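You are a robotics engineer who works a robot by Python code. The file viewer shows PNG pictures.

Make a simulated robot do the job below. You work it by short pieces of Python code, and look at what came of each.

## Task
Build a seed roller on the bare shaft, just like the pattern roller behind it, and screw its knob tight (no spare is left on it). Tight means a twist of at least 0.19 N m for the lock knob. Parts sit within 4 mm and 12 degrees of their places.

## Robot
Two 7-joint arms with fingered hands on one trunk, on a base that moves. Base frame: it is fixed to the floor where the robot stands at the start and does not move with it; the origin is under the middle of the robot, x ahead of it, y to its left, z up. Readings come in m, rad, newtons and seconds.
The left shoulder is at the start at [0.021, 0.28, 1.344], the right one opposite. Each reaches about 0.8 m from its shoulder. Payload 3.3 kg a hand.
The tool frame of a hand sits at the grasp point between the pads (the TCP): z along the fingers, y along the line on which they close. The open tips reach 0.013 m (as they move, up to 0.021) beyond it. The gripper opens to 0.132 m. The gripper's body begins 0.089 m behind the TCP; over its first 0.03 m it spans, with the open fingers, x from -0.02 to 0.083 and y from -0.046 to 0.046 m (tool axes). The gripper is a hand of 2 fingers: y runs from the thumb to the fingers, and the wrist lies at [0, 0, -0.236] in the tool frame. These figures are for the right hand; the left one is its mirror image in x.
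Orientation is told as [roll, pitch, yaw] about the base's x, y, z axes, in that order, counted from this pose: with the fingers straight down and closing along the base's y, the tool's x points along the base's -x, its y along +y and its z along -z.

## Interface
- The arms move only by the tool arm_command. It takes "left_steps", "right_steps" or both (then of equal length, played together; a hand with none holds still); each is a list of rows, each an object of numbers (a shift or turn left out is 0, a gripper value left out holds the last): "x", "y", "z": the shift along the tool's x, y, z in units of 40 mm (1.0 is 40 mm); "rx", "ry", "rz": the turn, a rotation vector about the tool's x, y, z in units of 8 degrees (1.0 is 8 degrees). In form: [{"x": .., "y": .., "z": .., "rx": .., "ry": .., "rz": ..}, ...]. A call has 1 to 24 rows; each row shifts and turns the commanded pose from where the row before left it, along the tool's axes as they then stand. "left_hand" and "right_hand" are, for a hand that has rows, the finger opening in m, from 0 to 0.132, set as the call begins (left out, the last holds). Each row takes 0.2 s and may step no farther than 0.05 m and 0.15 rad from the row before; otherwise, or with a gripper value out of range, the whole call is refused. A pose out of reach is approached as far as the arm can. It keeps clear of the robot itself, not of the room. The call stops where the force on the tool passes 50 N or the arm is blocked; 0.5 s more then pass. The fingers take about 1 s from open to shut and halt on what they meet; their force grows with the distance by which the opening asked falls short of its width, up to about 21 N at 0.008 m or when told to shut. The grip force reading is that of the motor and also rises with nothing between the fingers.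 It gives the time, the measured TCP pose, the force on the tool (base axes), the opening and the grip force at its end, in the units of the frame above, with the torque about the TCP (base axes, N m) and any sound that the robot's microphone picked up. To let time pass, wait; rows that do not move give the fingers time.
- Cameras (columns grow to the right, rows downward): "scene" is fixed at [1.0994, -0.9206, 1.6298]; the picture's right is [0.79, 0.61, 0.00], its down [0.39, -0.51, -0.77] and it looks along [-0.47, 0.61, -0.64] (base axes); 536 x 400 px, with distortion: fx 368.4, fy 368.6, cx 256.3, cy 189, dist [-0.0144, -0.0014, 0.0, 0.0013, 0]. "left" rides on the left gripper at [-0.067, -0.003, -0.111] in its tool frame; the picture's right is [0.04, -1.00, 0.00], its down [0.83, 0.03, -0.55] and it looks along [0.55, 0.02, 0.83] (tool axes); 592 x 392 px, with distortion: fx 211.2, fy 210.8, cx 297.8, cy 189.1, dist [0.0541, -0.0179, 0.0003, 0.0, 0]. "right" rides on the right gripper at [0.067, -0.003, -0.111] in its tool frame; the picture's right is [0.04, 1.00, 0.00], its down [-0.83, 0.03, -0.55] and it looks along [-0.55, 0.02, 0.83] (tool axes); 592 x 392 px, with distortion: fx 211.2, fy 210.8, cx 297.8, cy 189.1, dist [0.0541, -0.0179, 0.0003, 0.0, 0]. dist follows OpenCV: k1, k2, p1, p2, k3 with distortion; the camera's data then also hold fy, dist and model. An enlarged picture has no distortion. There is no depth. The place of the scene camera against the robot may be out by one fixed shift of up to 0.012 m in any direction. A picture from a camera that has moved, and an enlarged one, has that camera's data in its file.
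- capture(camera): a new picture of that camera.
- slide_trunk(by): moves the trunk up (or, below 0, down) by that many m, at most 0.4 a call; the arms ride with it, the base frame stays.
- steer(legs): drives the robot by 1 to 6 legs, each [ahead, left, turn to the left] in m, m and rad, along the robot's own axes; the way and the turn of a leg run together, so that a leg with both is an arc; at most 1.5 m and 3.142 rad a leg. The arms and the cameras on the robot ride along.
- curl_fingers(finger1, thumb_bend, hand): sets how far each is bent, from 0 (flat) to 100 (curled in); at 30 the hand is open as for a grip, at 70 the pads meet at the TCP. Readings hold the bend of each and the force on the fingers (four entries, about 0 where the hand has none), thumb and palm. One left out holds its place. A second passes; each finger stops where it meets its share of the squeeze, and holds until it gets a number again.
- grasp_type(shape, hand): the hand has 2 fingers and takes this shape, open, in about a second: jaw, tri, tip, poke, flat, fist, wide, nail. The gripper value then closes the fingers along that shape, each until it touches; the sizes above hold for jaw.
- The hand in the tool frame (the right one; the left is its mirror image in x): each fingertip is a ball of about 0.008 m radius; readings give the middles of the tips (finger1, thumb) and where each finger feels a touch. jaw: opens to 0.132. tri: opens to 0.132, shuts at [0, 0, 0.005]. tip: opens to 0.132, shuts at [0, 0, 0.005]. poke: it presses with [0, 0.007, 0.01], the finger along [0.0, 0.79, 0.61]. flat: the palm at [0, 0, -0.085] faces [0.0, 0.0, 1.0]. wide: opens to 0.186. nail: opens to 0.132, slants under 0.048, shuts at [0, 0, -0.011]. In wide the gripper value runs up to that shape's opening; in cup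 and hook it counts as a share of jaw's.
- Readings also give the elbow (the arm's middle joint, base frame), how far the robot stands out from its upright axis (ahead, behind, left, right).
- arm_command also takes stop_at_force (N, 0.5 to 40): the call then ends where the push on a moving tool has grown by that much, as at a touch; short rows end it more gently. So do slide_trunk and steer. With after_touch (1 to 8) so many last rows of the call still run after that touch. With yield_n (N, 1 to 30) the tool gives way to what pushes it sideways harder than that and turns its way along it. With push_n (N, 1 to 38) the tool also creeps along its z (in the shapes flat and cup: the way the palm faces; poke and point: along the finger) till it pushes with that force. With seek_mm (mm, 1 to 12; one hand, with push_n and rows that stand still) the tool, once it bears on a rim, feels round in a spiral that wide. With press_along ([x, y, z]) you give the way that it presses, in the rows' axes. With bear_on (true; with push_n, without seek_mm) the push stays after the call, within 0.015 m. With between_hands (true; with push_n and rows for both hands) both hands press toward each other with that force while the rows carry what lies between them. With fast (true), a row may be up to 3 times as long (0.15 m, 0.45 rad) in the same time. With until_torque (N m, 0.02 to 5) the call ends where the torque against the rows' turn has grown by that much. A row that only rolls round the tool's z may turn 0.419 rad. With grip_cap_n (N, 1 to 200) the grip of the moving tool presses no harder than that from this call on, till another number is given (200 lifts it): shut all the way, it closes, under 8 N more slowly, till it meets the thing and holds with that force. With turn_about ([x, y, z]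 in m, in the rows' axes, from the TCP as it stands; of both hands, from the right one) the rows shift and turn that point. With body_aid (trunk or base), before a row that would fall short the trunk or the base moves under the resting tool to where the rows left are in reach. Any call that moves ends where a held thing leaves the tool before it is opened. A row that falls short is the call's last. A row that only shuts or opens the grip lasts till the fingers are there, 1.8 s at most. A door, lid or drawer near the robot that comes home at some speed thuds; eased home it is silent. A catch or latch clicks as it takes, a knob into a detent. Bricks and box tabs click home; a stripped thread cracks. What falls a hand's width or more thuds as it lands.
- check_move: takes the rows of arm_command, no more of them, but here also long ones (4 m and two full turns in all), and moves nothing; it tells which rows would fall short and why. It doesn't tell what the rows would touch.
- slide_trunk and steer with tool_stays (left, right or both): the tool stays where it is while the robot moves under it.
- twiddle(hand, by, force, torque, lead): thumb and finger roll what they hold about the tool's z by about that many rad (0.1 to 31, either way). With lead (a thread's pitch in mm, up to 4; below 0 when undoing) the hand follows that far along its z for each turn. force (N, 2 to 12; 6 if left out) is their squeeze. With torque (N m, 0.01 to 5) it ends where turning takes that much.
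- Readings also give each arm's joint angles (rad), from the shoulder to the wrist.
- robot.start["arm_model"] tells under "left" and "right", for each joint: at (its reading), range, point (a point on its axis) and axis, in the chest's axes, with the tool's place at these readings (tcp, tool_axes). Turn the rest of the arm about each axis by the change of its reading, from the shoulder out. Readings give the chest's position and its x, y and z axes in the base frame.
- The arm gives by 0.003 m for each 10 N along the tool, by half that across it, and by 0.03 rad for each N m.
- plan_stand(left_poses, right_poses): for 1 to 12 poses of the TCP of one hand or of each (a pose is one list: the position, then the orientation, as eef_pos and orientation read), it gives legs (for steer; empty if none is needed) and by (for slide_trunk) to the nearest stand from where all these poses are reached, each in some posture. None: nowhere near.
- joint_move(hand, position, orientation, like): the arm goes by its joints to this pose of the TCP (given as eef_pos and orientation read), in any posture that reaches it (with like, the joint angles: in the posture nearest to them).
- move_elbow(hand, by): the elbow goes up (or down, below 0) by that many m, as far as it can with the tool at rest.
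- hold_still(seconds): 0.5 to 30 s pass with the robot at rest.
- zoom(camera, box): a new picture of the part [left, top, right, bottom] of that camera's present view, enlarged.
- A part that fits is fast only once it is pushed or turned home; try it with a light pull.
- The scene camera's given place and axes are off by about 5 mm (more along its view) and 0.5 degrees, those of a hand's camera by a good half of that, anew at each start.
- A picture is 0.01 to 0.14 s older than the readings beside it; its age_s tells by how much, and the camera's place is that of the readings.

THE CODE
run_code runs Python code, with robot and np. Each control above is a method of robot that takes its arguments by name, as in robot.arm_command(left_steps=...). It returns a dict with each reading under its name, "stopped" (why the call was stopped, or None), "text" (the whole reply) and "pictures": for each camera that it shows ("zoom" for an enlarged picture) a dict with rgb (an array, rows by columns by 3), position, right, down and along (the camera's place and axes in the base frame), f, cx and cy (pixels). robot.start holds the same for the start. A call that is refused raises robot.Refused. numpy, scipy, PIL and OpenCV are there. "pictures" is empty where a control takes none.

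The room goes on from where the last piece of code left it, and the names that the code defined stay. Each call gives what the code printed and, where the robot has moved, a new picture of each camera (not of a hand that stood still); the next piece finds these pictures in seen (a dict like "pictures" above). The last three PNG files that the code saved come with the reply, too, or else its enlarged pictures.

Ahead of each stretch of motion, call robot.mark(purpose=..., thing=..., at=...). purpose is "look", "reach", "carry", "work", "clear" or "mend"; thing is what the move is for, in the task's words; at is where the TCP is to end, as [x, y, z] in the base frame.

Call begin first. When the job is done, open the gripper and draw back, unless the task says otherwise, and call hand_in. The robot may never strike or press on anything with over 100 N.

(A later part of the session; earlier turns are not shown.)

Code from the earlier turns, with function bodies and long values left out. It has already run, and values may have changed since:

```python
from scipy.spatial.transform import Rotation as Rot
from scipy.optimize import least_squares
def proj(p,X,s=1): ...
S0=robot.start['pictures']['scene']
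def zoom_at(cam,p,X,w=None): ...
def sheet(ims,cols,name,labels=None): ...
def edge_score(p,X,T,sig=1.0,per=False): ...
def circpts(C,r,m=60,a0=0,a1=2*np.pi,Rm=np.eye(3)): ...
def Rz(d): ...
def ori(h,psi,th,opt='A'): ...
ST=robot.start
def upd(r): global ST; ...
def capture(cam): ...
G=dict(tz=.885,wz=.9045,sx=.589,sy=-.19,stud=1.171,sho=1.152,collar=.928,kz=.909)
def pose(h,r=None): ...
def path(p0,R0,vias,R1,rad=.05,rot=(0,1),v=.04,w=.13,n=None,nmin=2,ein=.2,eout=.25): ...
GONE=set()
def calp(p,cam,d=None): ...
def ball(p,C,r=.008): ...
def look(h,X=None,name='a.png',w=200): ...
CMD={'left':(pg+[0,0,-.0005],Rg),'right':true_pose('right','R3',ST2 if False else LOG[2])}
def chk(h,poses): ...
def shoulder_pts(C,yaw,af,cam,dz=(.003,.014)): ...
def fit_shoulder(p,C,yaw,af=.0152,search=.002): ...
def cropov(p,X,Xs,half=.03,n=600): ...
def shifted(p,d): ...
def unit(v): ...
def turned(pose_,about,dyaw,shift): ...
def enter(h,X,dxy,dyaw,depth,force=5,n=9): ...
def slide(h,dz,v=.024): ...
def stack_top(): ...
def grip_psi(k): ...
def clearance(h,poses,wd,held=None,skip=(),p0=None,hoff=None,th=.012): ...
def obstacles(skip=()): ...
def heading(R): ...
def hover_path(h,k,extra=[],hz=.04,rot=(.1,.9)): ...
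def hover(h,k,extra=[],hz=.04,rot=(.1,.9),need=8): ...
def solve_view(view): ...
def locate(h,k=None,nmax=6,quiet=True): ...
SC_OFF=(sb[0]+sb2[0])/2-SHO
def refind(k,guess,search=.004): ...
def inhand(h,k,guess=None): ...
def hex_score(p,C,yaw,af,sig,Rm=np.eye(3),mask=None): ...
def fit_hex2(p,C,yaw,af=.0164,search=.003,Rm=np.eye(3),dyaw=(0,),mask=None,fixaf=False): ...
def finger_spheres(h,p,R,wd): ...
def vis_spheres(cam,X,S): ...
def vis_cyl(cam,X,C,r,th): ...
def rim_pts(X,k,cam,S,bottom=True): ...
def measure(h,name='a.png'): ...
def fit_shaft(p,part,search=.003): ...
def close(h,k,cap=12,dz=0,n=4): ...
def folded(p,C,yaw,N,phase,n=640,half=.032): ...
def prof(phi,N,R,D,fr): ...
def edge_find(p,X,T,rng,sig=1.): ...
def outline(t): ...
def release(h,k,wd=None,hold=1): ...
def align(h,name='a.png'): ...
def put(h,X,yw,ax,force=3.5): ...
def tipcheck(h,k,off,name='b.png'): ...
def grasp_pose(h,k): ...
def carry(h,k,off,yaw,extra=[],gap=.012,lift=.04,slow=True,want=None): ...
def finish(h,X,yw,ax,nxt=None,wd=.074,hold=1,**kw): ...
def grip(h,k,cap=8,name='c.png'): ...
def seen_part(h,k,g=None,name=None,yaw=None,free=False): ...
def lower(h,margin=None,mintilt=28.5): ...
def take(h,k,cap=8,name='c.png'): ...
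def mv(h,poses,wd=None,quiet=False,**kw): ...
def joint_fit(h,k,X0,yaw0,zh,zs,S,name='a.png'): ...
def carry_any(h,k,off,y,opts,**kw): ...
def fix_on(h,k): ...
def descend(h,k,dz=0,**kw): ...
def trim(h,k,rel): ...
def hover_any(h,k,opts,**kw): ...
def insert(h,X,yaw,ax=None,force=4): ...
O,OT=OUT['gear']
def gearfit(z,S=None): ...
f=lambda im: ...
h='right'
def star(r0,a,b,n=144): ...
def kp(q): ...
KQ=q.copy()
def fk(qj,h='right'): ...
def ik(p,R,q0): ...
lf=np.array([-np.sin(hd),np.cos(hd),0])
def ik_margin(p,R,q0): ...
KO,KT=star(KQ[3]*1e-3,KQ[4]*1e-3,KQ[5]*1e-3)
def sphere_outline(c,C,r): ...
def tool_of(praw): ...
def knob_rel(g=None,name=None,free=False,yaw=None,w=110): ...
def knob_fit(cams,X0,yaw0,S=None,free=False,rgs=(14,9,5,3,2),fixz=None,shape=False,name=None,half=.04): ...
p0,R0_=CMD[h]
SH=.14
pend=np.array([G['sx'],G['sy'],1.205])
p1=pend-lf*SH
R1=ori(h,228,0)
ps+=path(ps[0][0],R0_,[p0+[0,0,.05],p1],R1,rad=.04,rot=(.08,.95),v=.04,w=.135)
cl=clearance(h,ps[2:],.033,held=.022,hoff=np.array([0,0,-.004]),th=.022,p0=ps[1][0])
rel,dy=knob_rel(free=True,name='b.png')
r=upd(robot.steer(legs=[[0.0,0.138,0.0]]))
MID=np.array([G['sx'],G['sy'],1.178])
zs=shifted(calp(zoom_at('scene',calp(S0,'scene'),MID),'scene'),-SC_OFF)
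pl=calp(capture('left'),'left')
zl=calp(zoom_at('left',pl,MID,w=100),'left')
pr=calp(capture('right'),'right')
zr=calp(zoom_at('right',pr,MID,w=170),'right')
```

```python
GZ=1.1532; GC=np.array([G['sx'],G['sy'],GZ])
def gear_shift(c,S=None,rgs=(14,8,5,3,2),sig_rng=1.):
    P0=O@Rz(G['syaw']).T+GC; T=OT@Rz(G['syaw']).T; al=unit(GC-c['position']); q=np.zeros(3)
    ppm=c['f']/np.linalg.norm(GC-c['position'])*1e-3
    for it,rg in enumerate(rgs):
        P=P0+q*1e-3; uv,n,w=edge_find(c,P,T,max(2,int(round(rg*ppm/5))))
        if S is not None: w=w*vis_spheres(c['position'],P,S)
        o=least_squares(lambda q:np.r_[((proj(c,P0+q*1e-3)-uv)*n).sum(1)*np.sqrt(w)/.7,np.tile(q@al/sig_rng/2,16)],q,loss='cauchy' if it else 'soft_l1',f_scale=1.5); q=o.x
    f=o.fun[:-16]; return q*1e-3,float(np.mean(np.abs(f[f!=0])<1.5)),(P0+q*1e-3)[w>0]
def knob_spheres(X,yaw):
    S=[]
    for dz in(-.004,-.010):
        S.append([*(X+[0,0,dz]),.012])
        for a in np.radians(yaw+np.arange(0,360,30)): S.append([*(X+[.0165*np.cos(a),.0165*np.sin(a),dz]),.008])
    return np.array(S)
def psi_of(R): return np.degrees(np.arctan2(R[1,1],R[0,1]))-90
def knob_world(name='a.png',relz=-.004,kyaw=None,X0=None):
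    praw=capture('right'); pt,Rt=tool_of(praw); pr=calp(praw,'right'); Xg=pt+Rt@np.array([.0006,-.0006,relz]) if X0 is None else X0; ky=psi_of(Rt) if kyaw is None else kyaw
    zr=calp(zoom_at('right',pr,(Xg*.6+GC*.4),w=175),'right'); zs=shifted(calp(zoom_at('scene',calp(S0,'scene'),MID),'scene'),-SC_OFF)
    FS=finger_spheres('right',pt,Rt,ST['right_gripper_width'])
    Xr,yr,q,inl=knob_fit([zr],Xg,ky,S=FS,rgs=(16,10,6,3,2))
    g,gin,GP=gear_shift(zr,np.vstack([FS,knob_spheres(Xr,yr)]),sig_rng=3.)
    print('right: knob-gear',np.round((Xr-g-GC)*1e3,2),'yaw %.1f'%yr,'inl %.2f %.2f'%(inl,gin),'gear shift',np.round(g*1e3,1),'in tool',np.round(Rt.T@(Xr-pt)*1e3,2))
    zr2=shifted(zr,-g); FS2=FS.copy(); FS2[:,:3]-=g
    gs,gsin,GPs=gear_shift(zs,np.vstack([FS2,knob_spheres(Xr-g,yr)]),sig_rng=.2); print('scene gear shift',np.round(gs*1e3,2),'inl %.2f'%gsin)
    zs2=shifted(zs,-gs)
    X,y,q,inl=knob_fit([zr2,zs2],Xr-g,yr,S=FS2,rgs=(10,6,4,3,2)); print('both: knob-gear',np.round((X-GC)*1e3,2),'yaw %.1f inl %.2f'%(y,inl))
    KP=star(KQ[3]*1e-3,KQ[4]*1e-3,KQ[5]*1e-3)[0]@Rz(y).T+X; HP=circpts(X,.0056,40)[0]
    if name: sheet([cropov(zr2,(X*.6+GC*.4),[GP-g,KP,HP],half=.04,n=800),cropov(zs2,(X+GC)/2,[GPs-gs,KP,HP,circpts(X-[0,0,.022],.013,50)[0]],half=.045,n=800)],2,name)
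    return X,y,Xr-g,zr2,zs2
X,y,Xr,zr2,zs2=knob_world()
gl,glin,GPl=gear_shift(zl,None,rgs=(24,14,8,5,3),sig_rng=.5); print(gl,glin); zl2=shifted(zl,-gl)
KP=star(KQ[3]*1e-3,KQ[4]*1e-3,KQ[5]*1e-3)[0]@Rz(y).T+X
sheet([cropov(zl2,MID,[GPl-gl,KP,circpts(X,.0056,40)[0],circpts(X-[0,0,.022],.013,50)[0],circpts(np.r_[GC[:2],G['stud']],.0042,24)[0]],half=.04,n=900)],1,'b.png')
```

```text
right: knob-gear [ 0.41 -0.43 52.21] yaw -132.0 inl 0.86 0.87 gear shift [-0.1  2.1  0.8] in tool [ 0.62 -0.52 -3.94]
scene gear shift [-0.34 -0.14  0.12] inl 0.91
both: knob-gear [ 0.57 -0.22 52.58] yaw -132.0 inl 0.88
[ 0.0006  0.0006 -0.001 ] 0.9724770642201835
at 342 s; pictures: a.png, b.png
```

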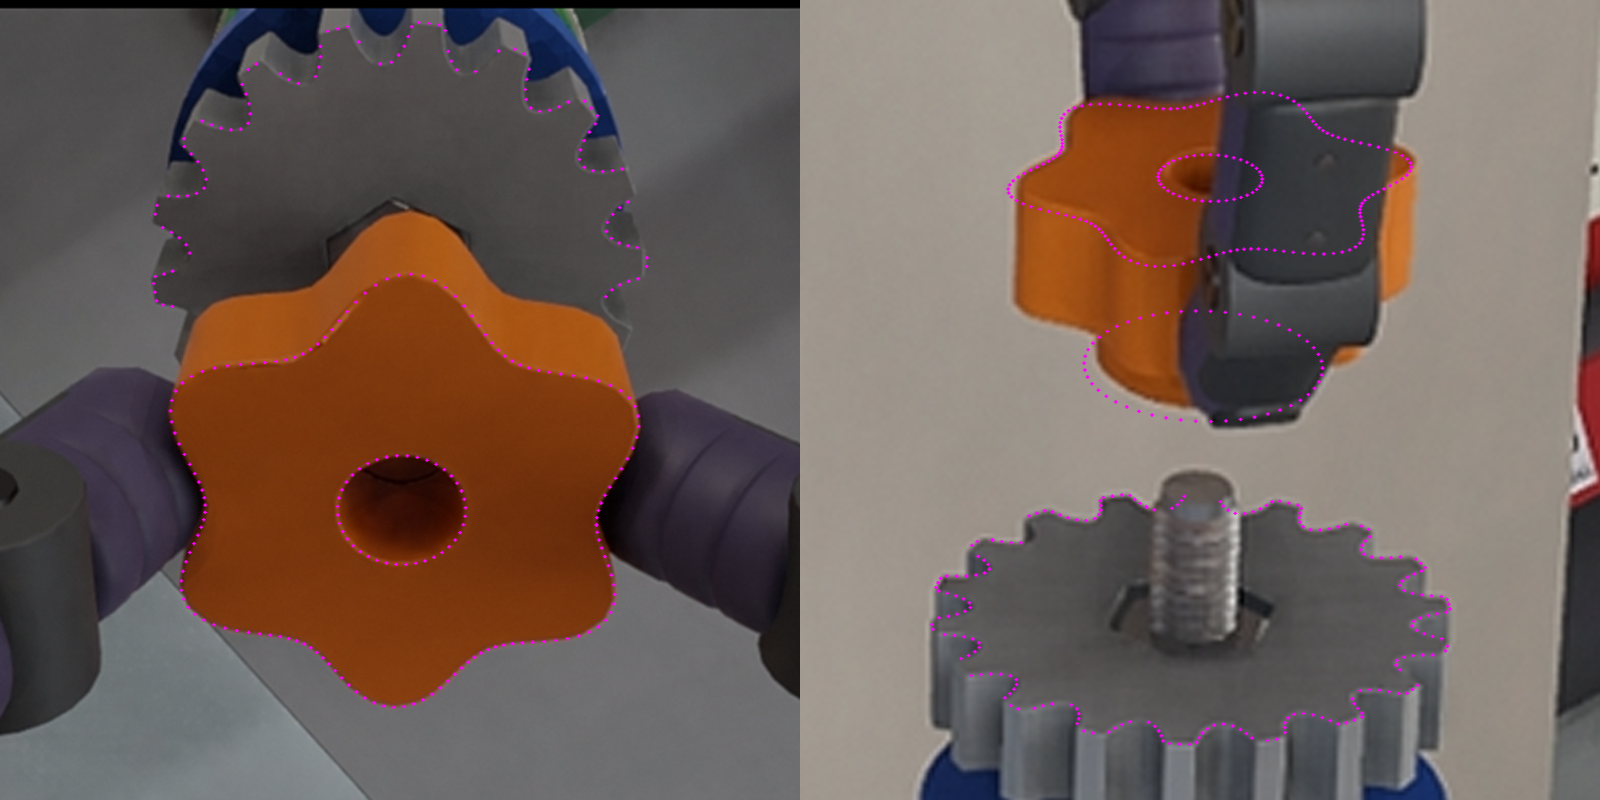

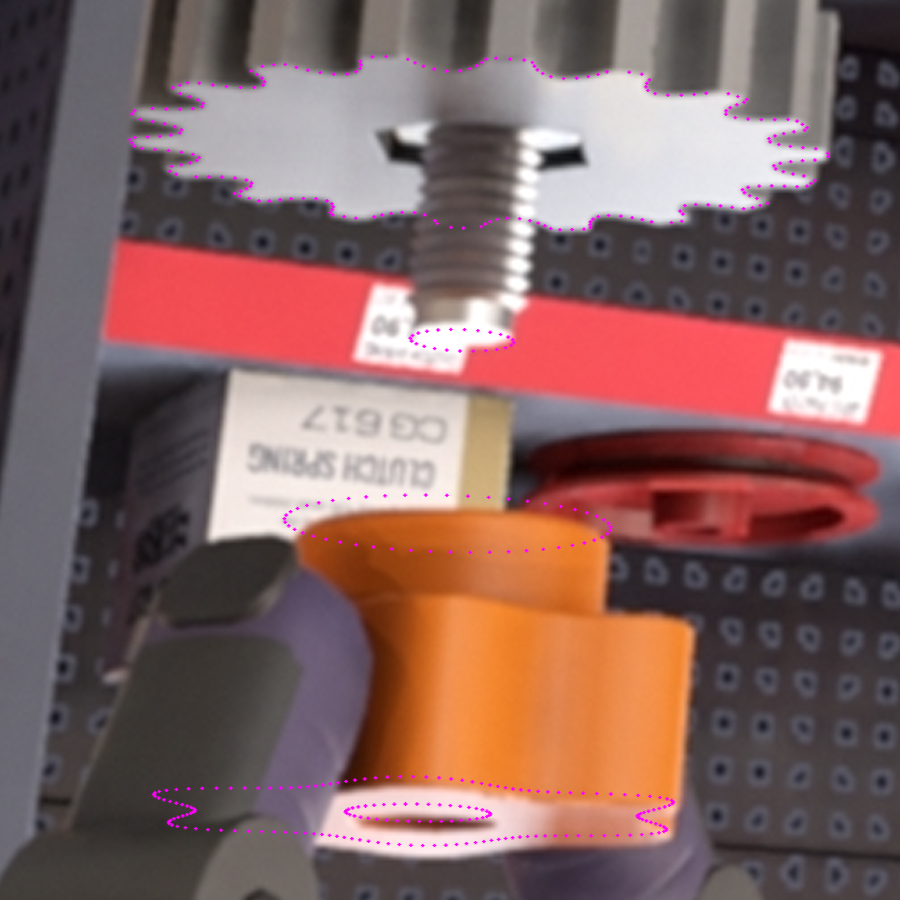

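```python
p0,R0_=CMD[h]; R1=ori(h,228,0); z0=pose(h)[0][2]; corr_=np.array([-.00075,.0001,0])
zs_=[.004,.008,.0115,.014,.016,.018,.020,.022,.024,.026]
ps=[(p0+corr_-[0,0,z],R1) for z in zs_]
print(np.degrees(Rot.from_matrix(R0_.T@R1).as_rotvec()))
r=mv(h,ps,stop_at_force=2.5)
print('went',(z0-pose(h)[0][2])*1e3,r['right_finger forces'])
X,y,Xr,zr2,zs2=knob_world()
pl=calp(capture('left'),'left'); zl=calp(zoom_at('left',pl,MID,w=100),'left'); zl2=shifted(zl,-gl)
sheet([cropov(zl2,MID,[GPl-gl,circpts(np.r_[GC[:2],G['stud']],.0042,24)[0]],half=.04,n=900)],1,'b.png')
```

```text
[ 0.057   0.172  -0.1813]
t 344.5 right pos [ 0.5929 -0.1892  1.1789] ori [0.0, 0.0, -2.309] F [0.1, 0.8, -0.1] M [-0.01, 0.0, 0.0] w 0.0322 gf 12.4 stopped stopped in row 10 (right hand): the force on the tool changed by as much as was asked; the commanded pose now lies on the row's line, as far along as the tool got
    ["right joints allow a turn about the tool's z of: [5.76, -0.698]", "stopped in row 10 (right hand): the force on the tool changed by as much as was asked; the commanded pose now lies on the row's line, as far along as the tool got"]
went 24.2 [11.9, 0.0, 0.0, 0.1, 12.7, 0.1]
right: knob-gear [-0.18 -0.25 29.26] yaw -131.9 inl 0.95 0.87 gear shift [0.9 0.1 2.2] in tool [ 0.59 -0.54 -3.98]
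scene gear shift [-0.53 -0.49 -0.2 ] inl 0.93
both: knob-gear [-0.05 -0.09 29.57] yaw -131.9 inl 0.92
at 344 s; pictures: scene, right, a.png, b.png
```

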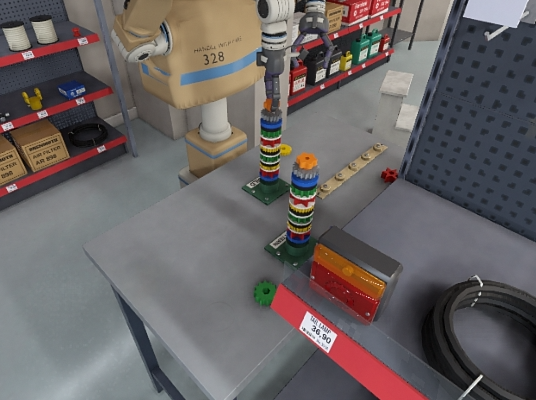

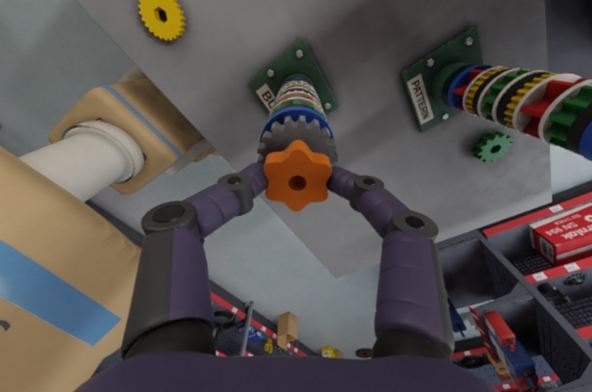

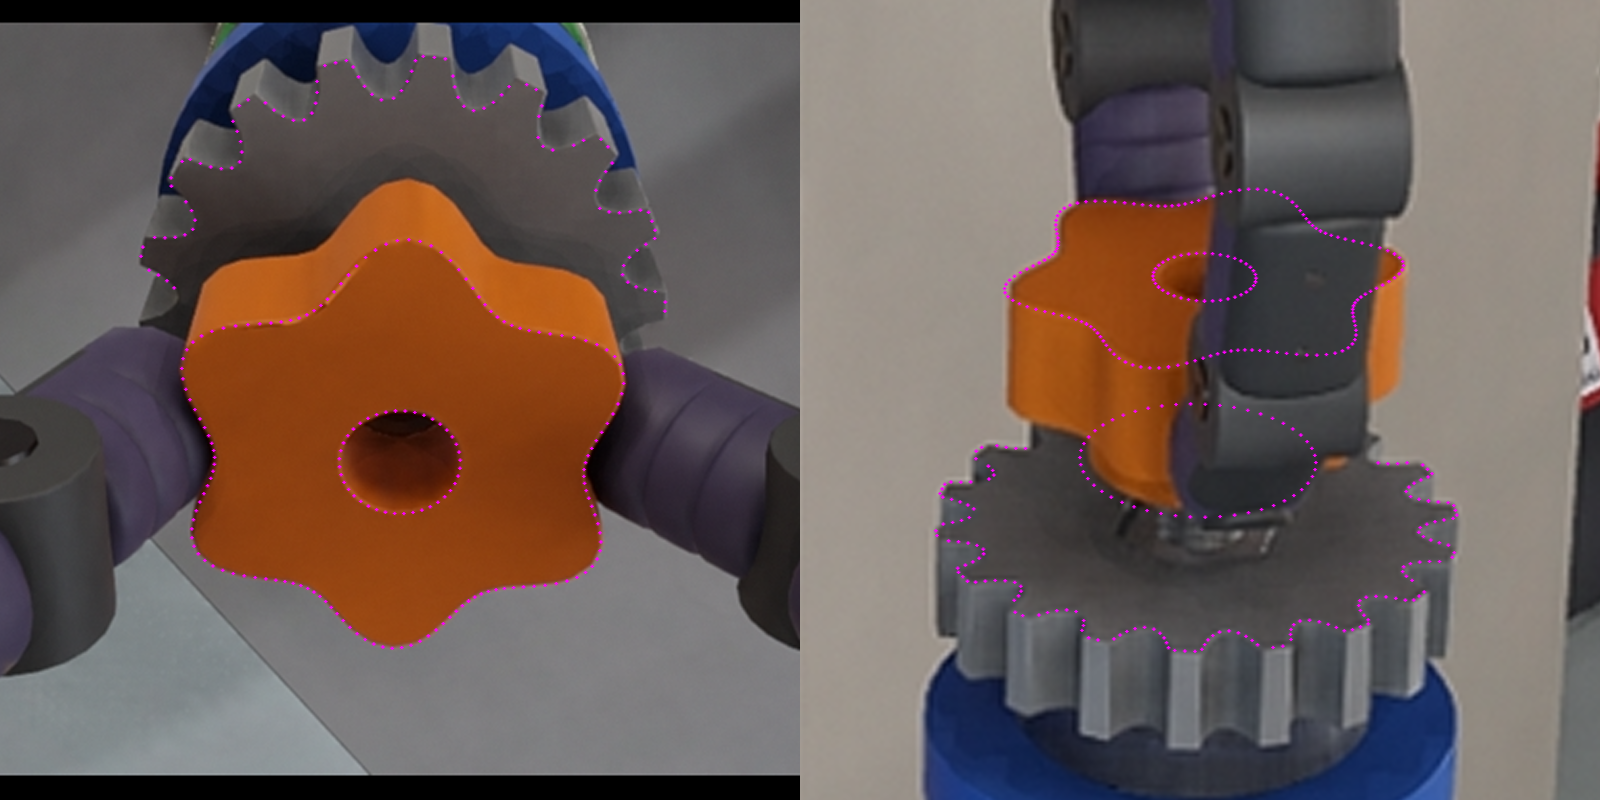

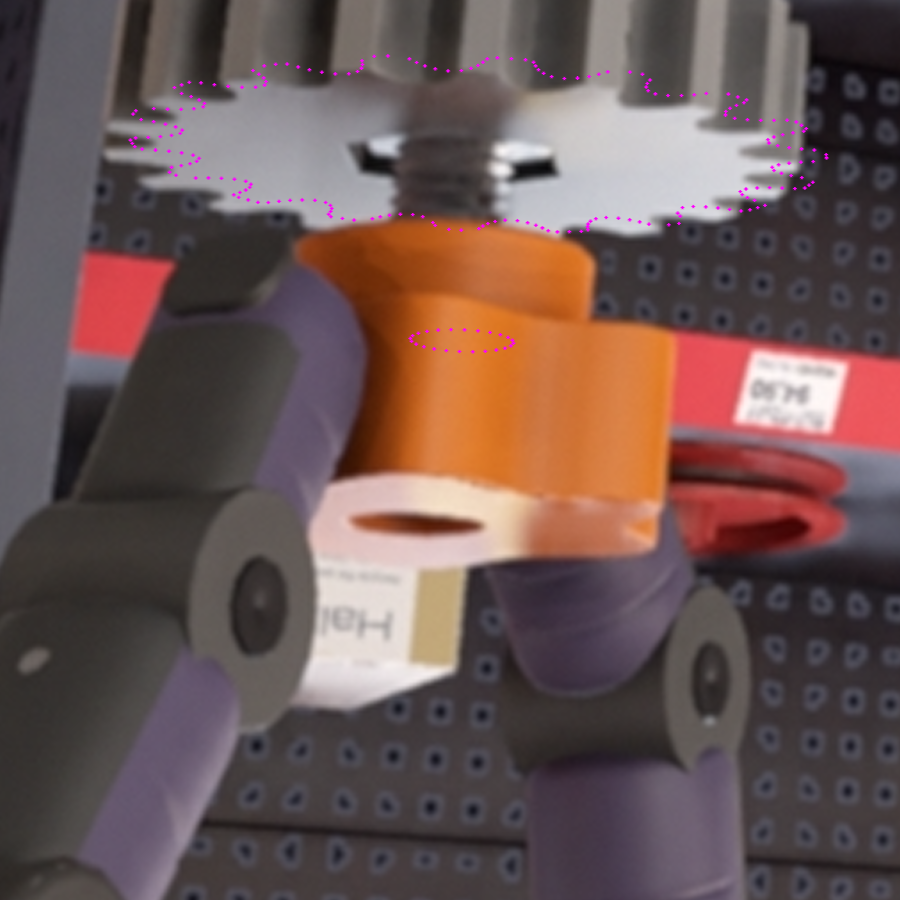

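```python
def rollrows(angs,dz=0): 
    tot=sum(abs(a) for a in angs)
    return [dict(rz=float(np.degrees(a)/8),**({'z':float(dz*abs(a)/tot/.04)} if dz else {})) for a in angs]
def show(r):
    print('t %.1f'%r['time'],'pos',r['right_eef_pos'],'ori',r['right_orientation'],'F',r['right_ft_force'],'M',r.get('right_ft_torque'),'w',r['right_gripper_width'],'ff',r['right_finger forces'],'q',r['right_joint angles'],'|',r['stopped'])
    ex=[l for l in r['text'].split('\n') if not any(l.startswith(s) for s in('left','right_','time','trunk','robot x','stands','chest','right joints'))]
    if ex: print('    ',ex)
print([k_ for k_ in ST.keys() if 'right' in k_])
robot.mark(purpose='work',thing='lock knob',at=[float(G['sx']),float(G['sy']),1.171])
angs=[.15,.24]+[.29]*17+[.23]; print(sum(angs))
r=upd(robot.arm_command(right_steps=rollrows(angs),push_n=2.5,until_torque=.12)); show(r)
X,y,Xr,zr2,zs2=knob_world()
```

```text
['right_eef_pos', 'right_orientation', 'right_ft_force', 'right_moment', 'right_gripper_width', 'right_grip_force', 'right_shape', 'right_bend', 'right_finger forces', 'right_fingertips', 'right_touch', 'right_joint angles', 'right_elbow', "right joints allow a turn about the tool's z of", 'stopped in row 10 (right hand)']
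5.55
t 349.3 pos [0.5927, -0.1898, 1.1778] ori [0.003, 0.002, -1.573] F [-0.5, 0.4, 0.2] M None w 0.0326 ff [12.0, 0.0, 0.0, 0.1, 12.5, 0.0] q [2.244, 0.099, -1.852, 1.422, -1.482, 0.681, 2.717] | None
right: knob-gear [ 0.05 -0.02 28.69] yaw -89.2 inl 0.93 0.87 gear shift [-0.6  1.1  0.4] in tool [ 0.85 -0.47 -4.21]
scene gear shift [-0.3  -0.13  0.11] inl 0.92
both: knob-gear [ 0.09 -0.13 28.49] yaw -89.1 inl 0.91
at 349 s; pictures: scene, right, a.png
```

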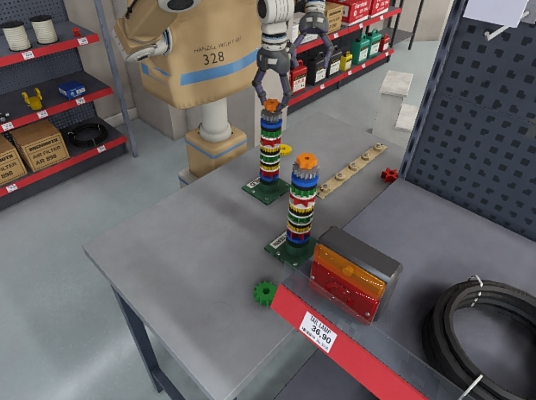

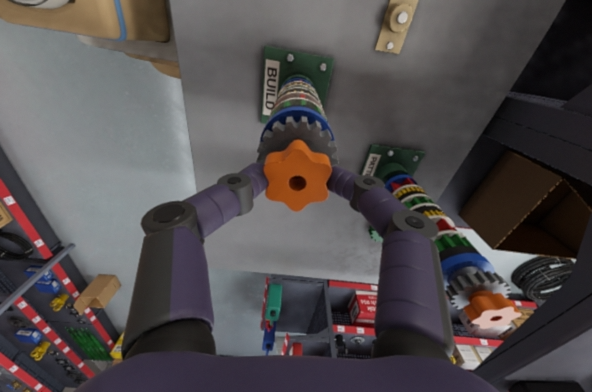

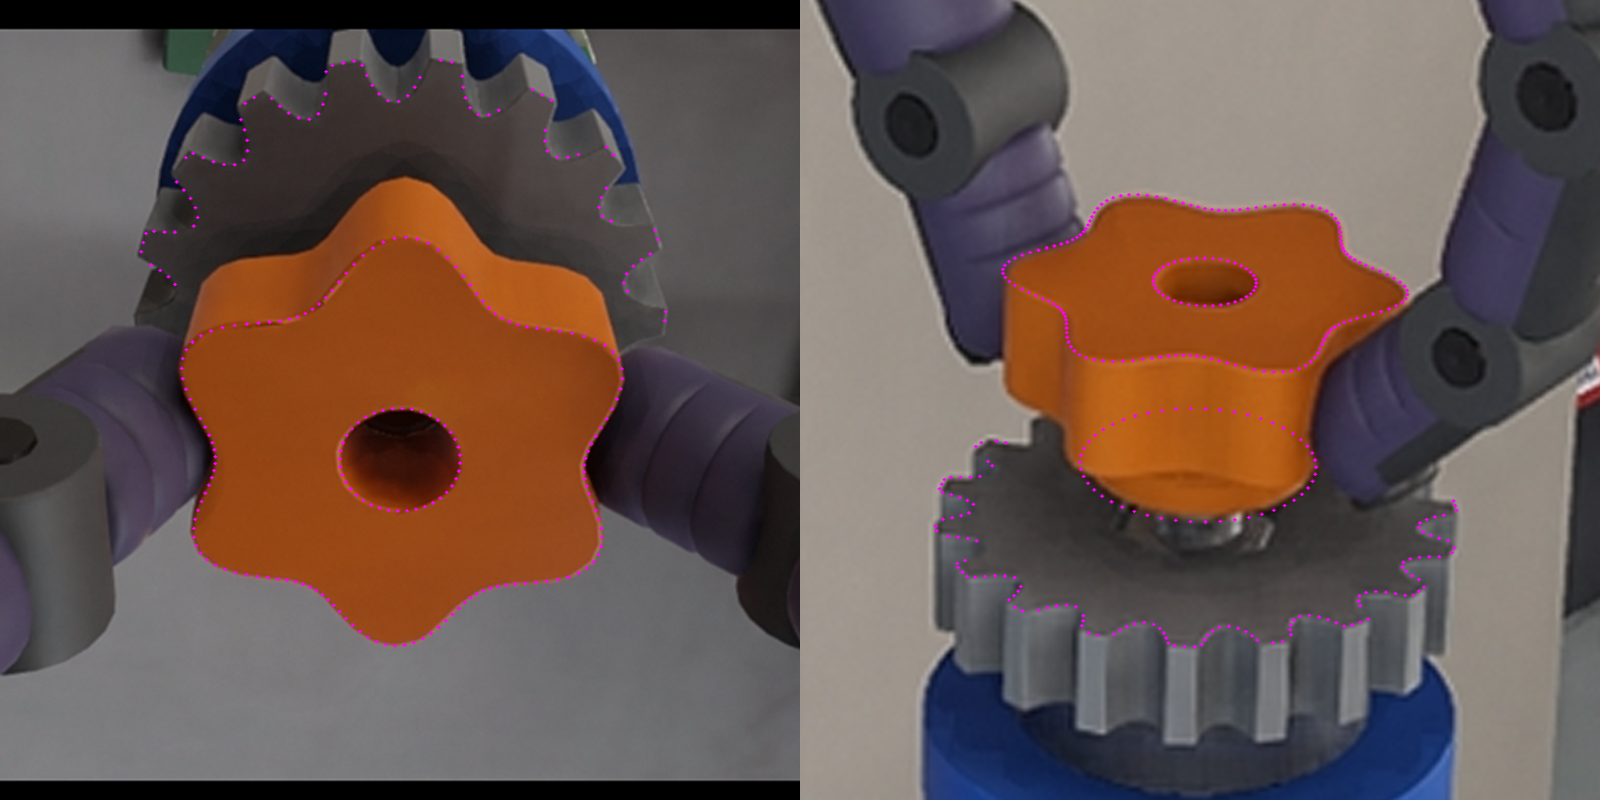

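```python
def show(r):
    print('t %.1f'%r['time'],'pos',r['right_eef_pos'],'ori',r['right_orientation'],'F',r['right_ft_force'],'M',r.get('right_moment'),'w',r['right_gripper_width'],'ff',[r['right_finger forces'][i] for i in(0,4)],'q7',r['right_joint angles'][6],'|',r['stopped'])
    ex=[l for l in r['text'].split('\n') if not any(l.startswith(s) for s in('left','right_','time','trunk','robot x','stands','chest','right joints'))]
    if ex: print('    ',ex)
def back(total,shift=(0,0,0),wd=.054):
    n=int(np.ceil((total-.14-.25)/.415)); angs=[.14]+[(total-.39)/n]*n+[.25]
    rows=[{}]+rollrows([-a for a in angs]); rows[0]=dict(rz=0.)
    rows[1].update(x=float(shift[0]/.04),y=float(shift[1]/.04),z=float(shift[2]/.04))
    r=upd(robot.arm_command(right_steps=rows,right_hand=wd)); show(r); return r
def stroke(total,step=.40,tq=.10,cap=12,push=2.0,grip=True):
    n=int(np.ceil((total-.45)/step)); angs=[.2]+[(total-.45)/n]*n+[.25]
    rows=([dict(rz=0.)]*2 if grip else [])+rollrows(angs)
    r=upd(robot.arm_command(right_steps=rows,right_hand=.018,grip_cap_n=cap,push_n=push,until_torque=tq)); show(r); return r
robot.mark(purpose='work',thing='lock knob',at=[float(G['sx']),float(G['sy']),1.173])
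r=back(np.radians(300)+np.radians(-1.0),shift=(0,0,-.0018))
X,y,Xr,zr2,zs2=knob_world(relz=-.002)
```

```text
t 353.6 pos [0.5915, -0.1906, 1.1799] ori [0.0, 0.006, -2.635] F [0.6, 0.0, -0.2] M [-0.02, 0.02, -0.01] w 0.0535 ff [0.0, 0.0] q7 -2.206 | None
right: knob-gear [-0.71 -0.07 27.52] yaw -149.2 inl 0.93 0.82 gear shift [-0.1  1.3  1.7] in tool [ 1.26 -1.68 -2.06]
scene gear shift [-0.44 -0.17  0.19] inl 0.94
both: knob-gear [-0.37  0.13 28.15] yaw -149.2 inl 0.92
at 354 s; pictures: scene, right, a.png
```

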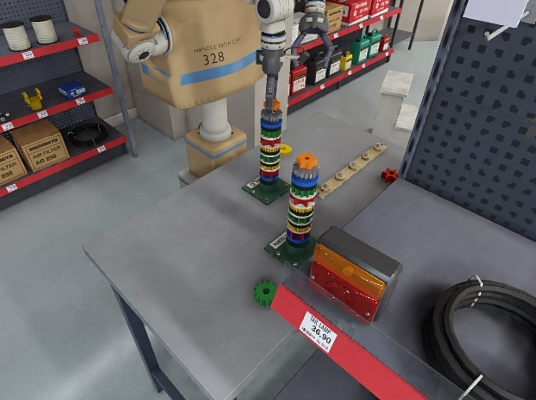

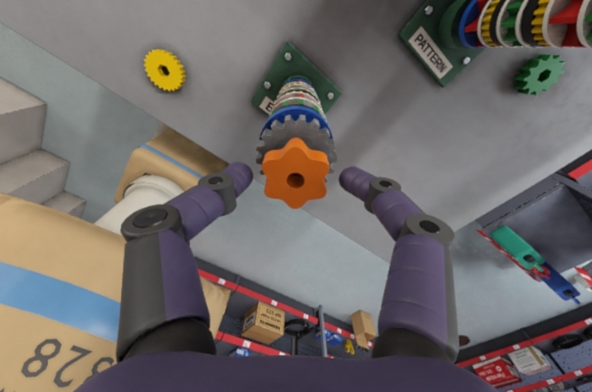

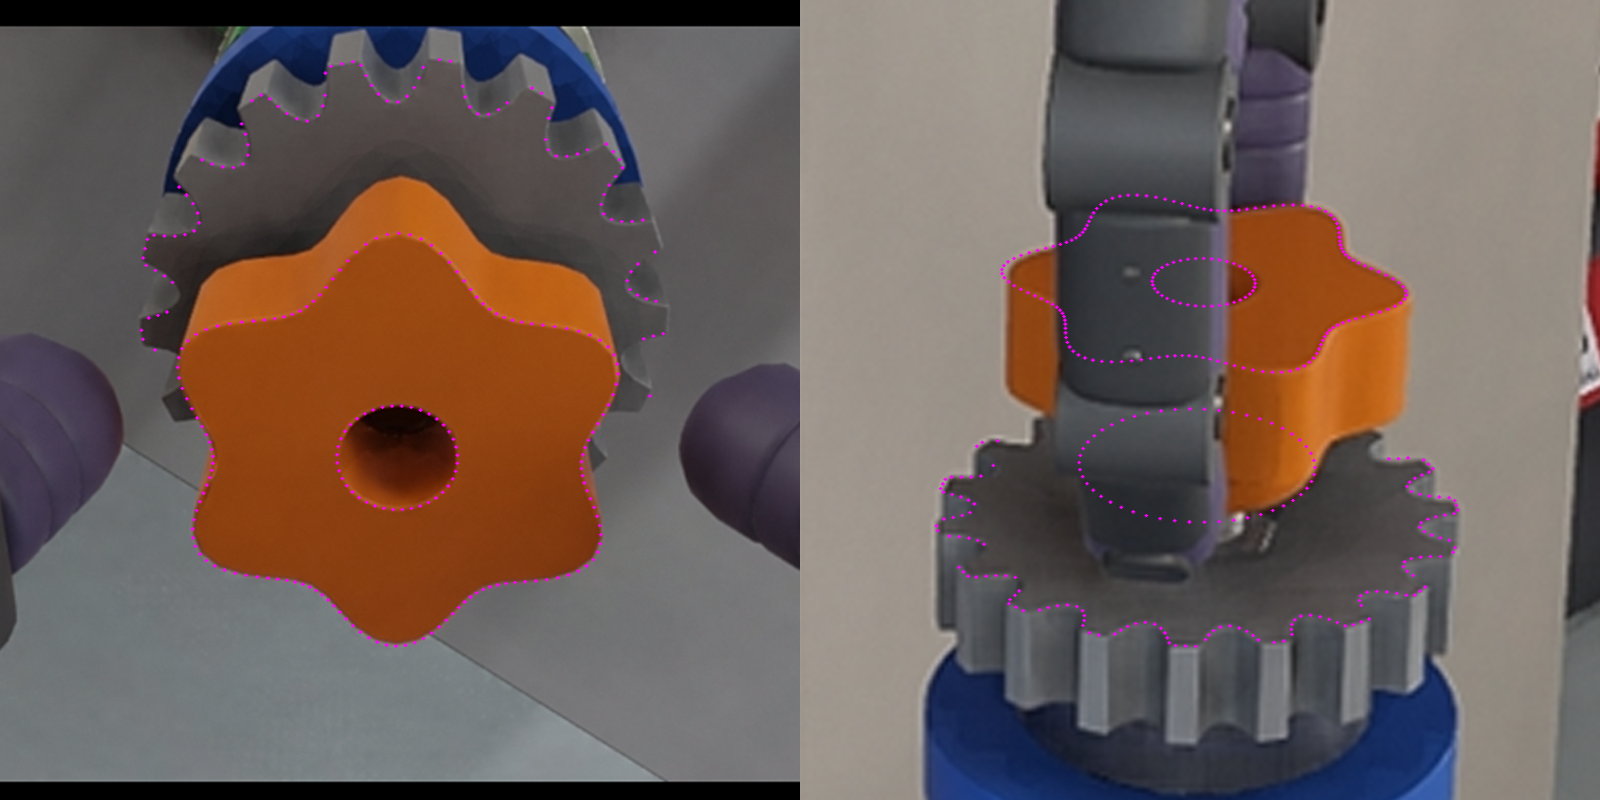

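```python
def stroke(total,step=.40,tq=.10,cap=12,push=2.0,shift=(0,0,0)):
    n=int(np.ceil((total-.45)/step)); angs=[.2]+[(total-.45)/n]*n+[.25]
    rows=[dict(x=float(shift[0]/.04),y=float(shift[1]/.04),z=float(shift[2]/.04)),dict(rz=0.)]+rollrows(angs)
    r=upd(robot.arm_command(right_steps=rows,right_hand=.018,grip_cap_n=cap,push_n=push,until_torque=tq)); show(r); return r
T5=np.radians(300)
r=stroke(T5,shift=(.0005,-.0009,0))
X,y,Xr,zr2,zs2=knob_world(relz=-.002)
# the pattern's knob height, for comparison
PC=np.array([.796,-.343,GZ]); zp=shifted(calp(zoom_at('scene',calp(S0,'scene'),PC+[0,0,.012]),'scene'),-SC_OFF)
```

```text
t 357.2 pos [0.5924, -0.1886, 1.1777] ori [0.001, -0.003, -1.594] F [0.4, 0.4, 3.2] M [-0.04, 0.0, 0.05] w 0.0357 ff [11.0, 10.9] q7 2.742 | None
right: knob-gear [-0.26  0.07 27.53] yaw -88.0 inl 0.89 0.86 gear shift [-0.7  1.3  1.3] in tool [ 0.59 -0.81 -4.19]
scene gear shift [-0.72 -0.17  0.5 ] inl 0.91
both: knob-gear [-0.23 -0.16 27.18] yaw -87.9 inl 0.87
at 357 s; pictures: scene, right, a.png
```

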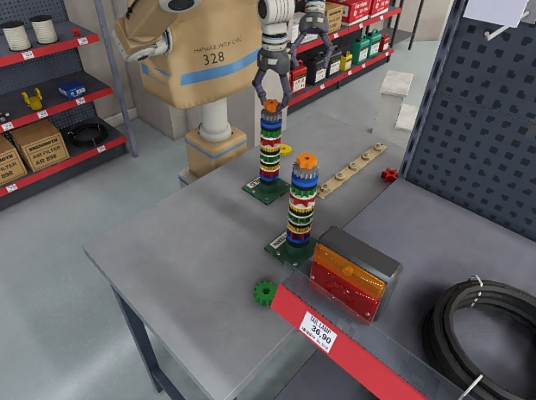

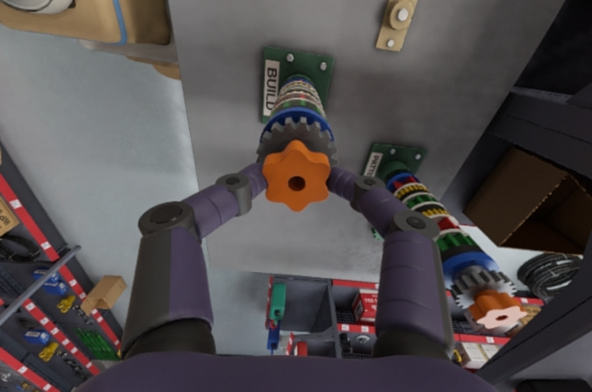

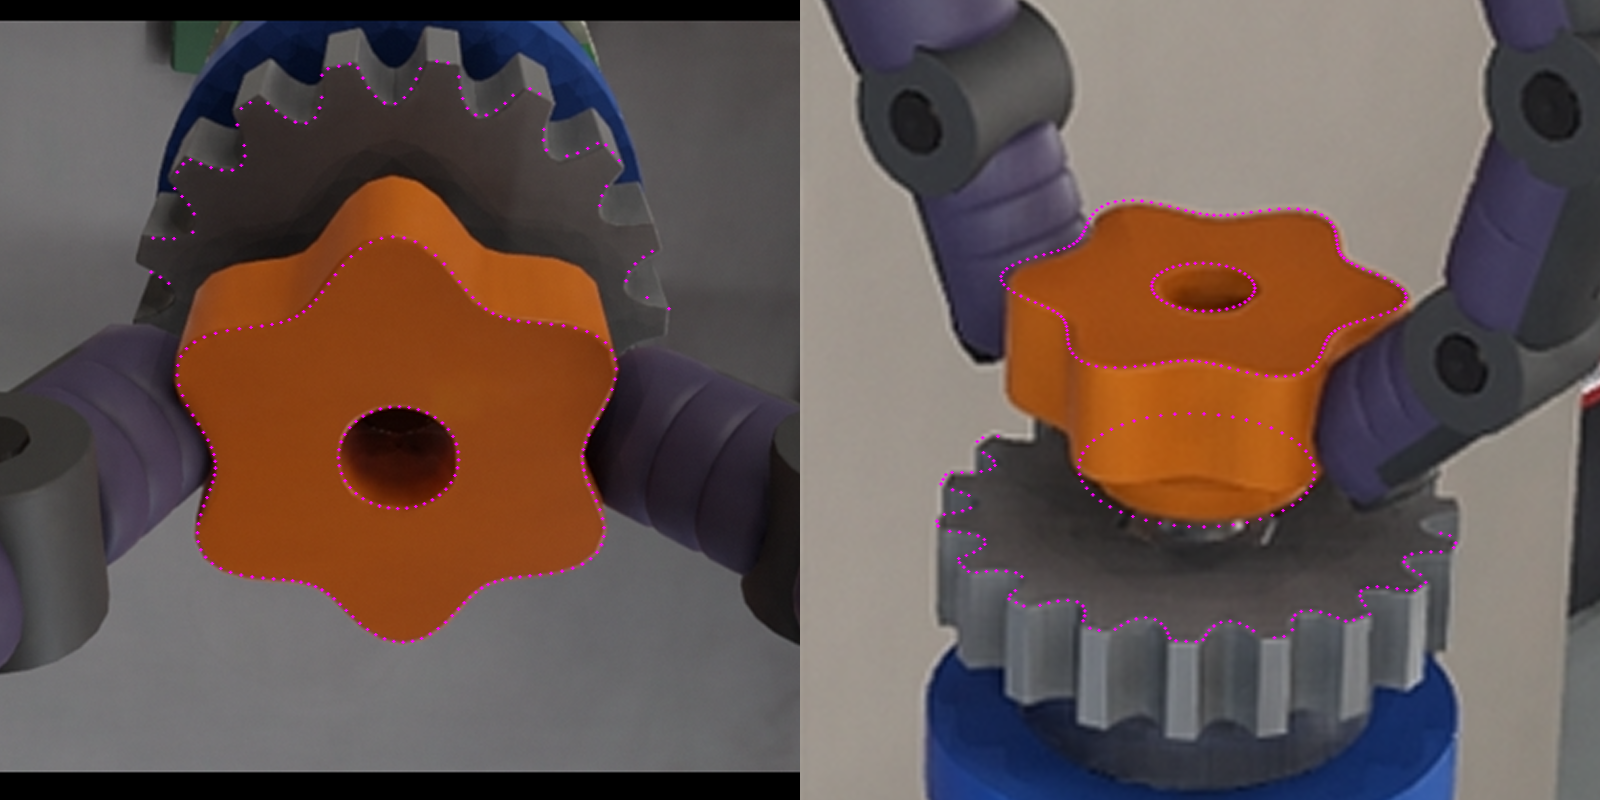

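```python
def fit_pattern(zp,PC):
    best=max((edge_score(zp,O@Rz(yw).T+PC+[dx,dy,0],OT@Rz(yw).T,sig=1.5),yw,dx,dy) for yw in np.arange(0,20,2) for dx in np.arange(-.004,.0041,.001) for dy in np.arange(-.004,.0041,.001))
    q=np.array([best[2]*1e3,best[3]*1e3,best[1]]); f=lambda q:(O@Rz(q[2]).T+PC+[q[0]*1e-3,q[1]*1e-3,0],OT@Rz(q[2]).T)
    KS=knob_spheres(PC+[best[2],best[3],.022],0)
    for rg in(5,3,2):
        uv,n,w=edge_find(zp,*f(q),rg); w=w*vis_spheres(zp['position'],f(q)[0],KS)
        q=least_squares(lambda q:((proj(zp,f(q)[0])-uv)*n).sum(1)*np.sqrt(w),q,loss='cauchy',f_scale=.8).x
    C=PC+[q[0]*1e-3,q[1]*1e-3,0]
    b2=max((edge_score(zp,star(KQ[3]*1e-3-.0002,KQ[4]*1e-3,KQ[5]*1e-3)[0]@Rz(yw).T+C+[0,0,dz],KT@Rz(yw).T,sig=1.2),yw,dz) for yw in np.arange(0,60,1.5) for dz in np.arange(.018,.027,.0002))
    return C,q[2],b2,f(q)[0]
C,gy,b2,GP=fit_pattern(zp,PC); print(C,gy,b2)
sheet([cropov(zp,C+[0,0,.01],[GP,star(KQ[3]*1e-3,KQ[4]*1e-3,KQ[5]*1e-3)[0]@Rz(b2[1]).T+C+[0,0,b2[2]]],half=.04,n=800)],1,'b.png')
```

```text
[ 0.7966 -0.3402  1.1532] 13.044280710387529 (np.float32(0.31860095), np.float64(24.0), np.float64(0.021599999999999977))
at 357 s; pictures: b.png
```

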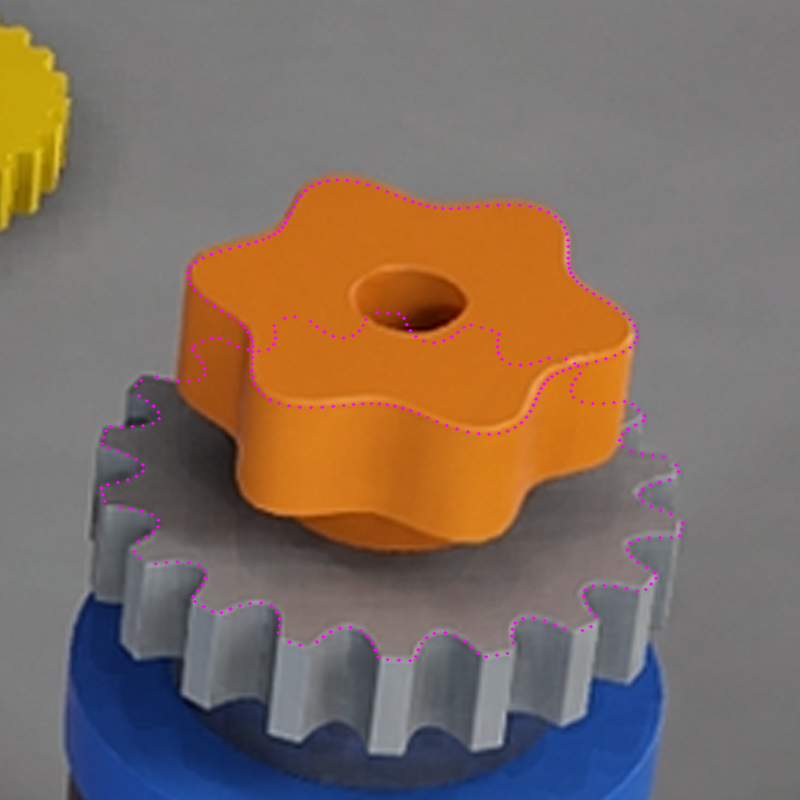

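```python
def stroke(total,step=.40,tq=.12,cap=12,shift=(0,0,0),lead=.0015):
    n=int(np.ceil((total-.28)/step)); angs=[.14]+[(total-.28)/n]*n+[.14]; dz=lead*total/2/np.pi
    first=[dict(x=float(shift[0]/.04),y=float(shift[1]/.04),z=float(shift[2]/.04)),dict(rz=0.)]
    try:
        r=robot.arm_command(right_steps=first+rollrows(angs,dz),right_hand=.018,grip_cap_n=cap,until_torque=tq)
    except robot.Refused as e:
        print('   (refused, feed goes in the short rows)',str(e)[:120])
        rows=rollrows(angs); rows[0]['z']=rows[-1]['z']=float(dz/2/.04)
        r=robot.arm_command(right_steps=first+rows,right_hand=.018,grip_cap_n=cap,until_torque=tq)
    upd(r); show(r); return r
GRIPC=np.array([.0006,-.0006,-.0025])
def cycle(total=None,**kw):
    rel,dy=knob_rel(g=[0,0,-.003]); dy=(dy+30)%60-30
    back(T5+np.radians(np.clip(dy,-12,12)),shift=(0,0,np.clip(rel[2]-GRIPC[2],-.002,.002) if abs(rel[2]-GRIPC[2])>.0007 else 0))
    rel,dy2=knob_rel(g=[0,0,-.0025]); e=(rel-GRIPC)*[.7,.7,0]
    assert np.linalg.norm(e)<.003 and abs((dy2+30)%60-30)<8
    return stroke(T5+np.radians(dy)*.7 if total is None else total,shift=e,**kw)
for i in range(3):
    robot.mark(purpose='work',thing='lock knob',at=[float(G['sx']),float(G['sy']),1.1735])
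    r=cycle()
    X,y,Xr,zr2,zs2=knob_world(relz=-.003)
    if r['stopped'] is not None or X[2]-GZ<.0238: break
```

```text
knob top in tool [ 0.83 -0.86 -4.51] yaw-psi 3.3 tilt [ 0. -0.] inl 0.70 zoom pos diff [0. 0. 0.]
t 361.3 pos [0.5918, -0.1883, 1.1773] ori [0.002, 0.004, -2.576] F [-0.2, -0.6, 0.0] M [-0.04, -0.01, 0.0] w 0.0536 ff [0.0, 0.0] q7 -2.272 | None
knob top in tool [ 0.35 -0.9  -2.95] yaw-psi -0.3 tilt [ 0. -0.] inl 0.81 zoom pos diff [0. 0. 0.]
t 365.8 pos [0.5924, -0.1883, 1.1766] ori [-0.001, 0.002, -1.576] F [-0.4, -0.5, -0.2] M [-0.02, 0.03, 0.08] w 0.0323 ff [10.8, 11.4] q7 2.808 | None
right: knob-gear [-0.73 -0.11 26.74] yaw -89.6 inl 0.89 0.80 gear shift [ 1.4  0.7 -0.3] in tool [ 0.48 -0.27 -3.31]
scene gear shift [-0.63 -0.27  0.26] inl 0.70
both: knob-gear [-0.71 -0.5  26.14] yaw -89.4 inl 0.90
knob top in tool [ 0.65 -0.33 -3.51] yaw-psi 0.6 tilt [ 0. -0.] inl 0.71 zoom pos diff [0. 0. 0.]
t 370.0 pos [0.591, -0.1885, 1.1782] ori [-0.005, -0.002, -2.607] F [-0.4, 1.1, 1.2] M [0.01, 0.0, 0.01] w 0.0544 ff [0.0, 0.0] q7 -2.217 | None
knob top in tool [ 0.96 -1.08 -1.96] yaw-psi -0.2 tilt [ 0. -0.] inl 0.76 zoom pos diff [0. 0. 0.]
t 374.6 pos [0.5913, -0.1884, 1.1775] ori [0.002, 0.004, -1.569] F [0.6, -0.3, 0.0] M [0.04, 0.05, 0.01] w 0.0328 ff [11.2, 10.8] q7 2.808 | None
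right: knob-gear [-0.47 -0.91 19.29] yaw -89.3 inl 0.87 0.87 gear shift [0.6 1.8 6.5] in tool [ 0.31 -0.53 -2.38]
scene gear shift [-0.83 -0.02  0.85] inl 0.83
both: knob-gear [-0.45 -1.1  19.02] yaw -89.2 inl 0.89
at 375 s; pictures: scene, a.png
```

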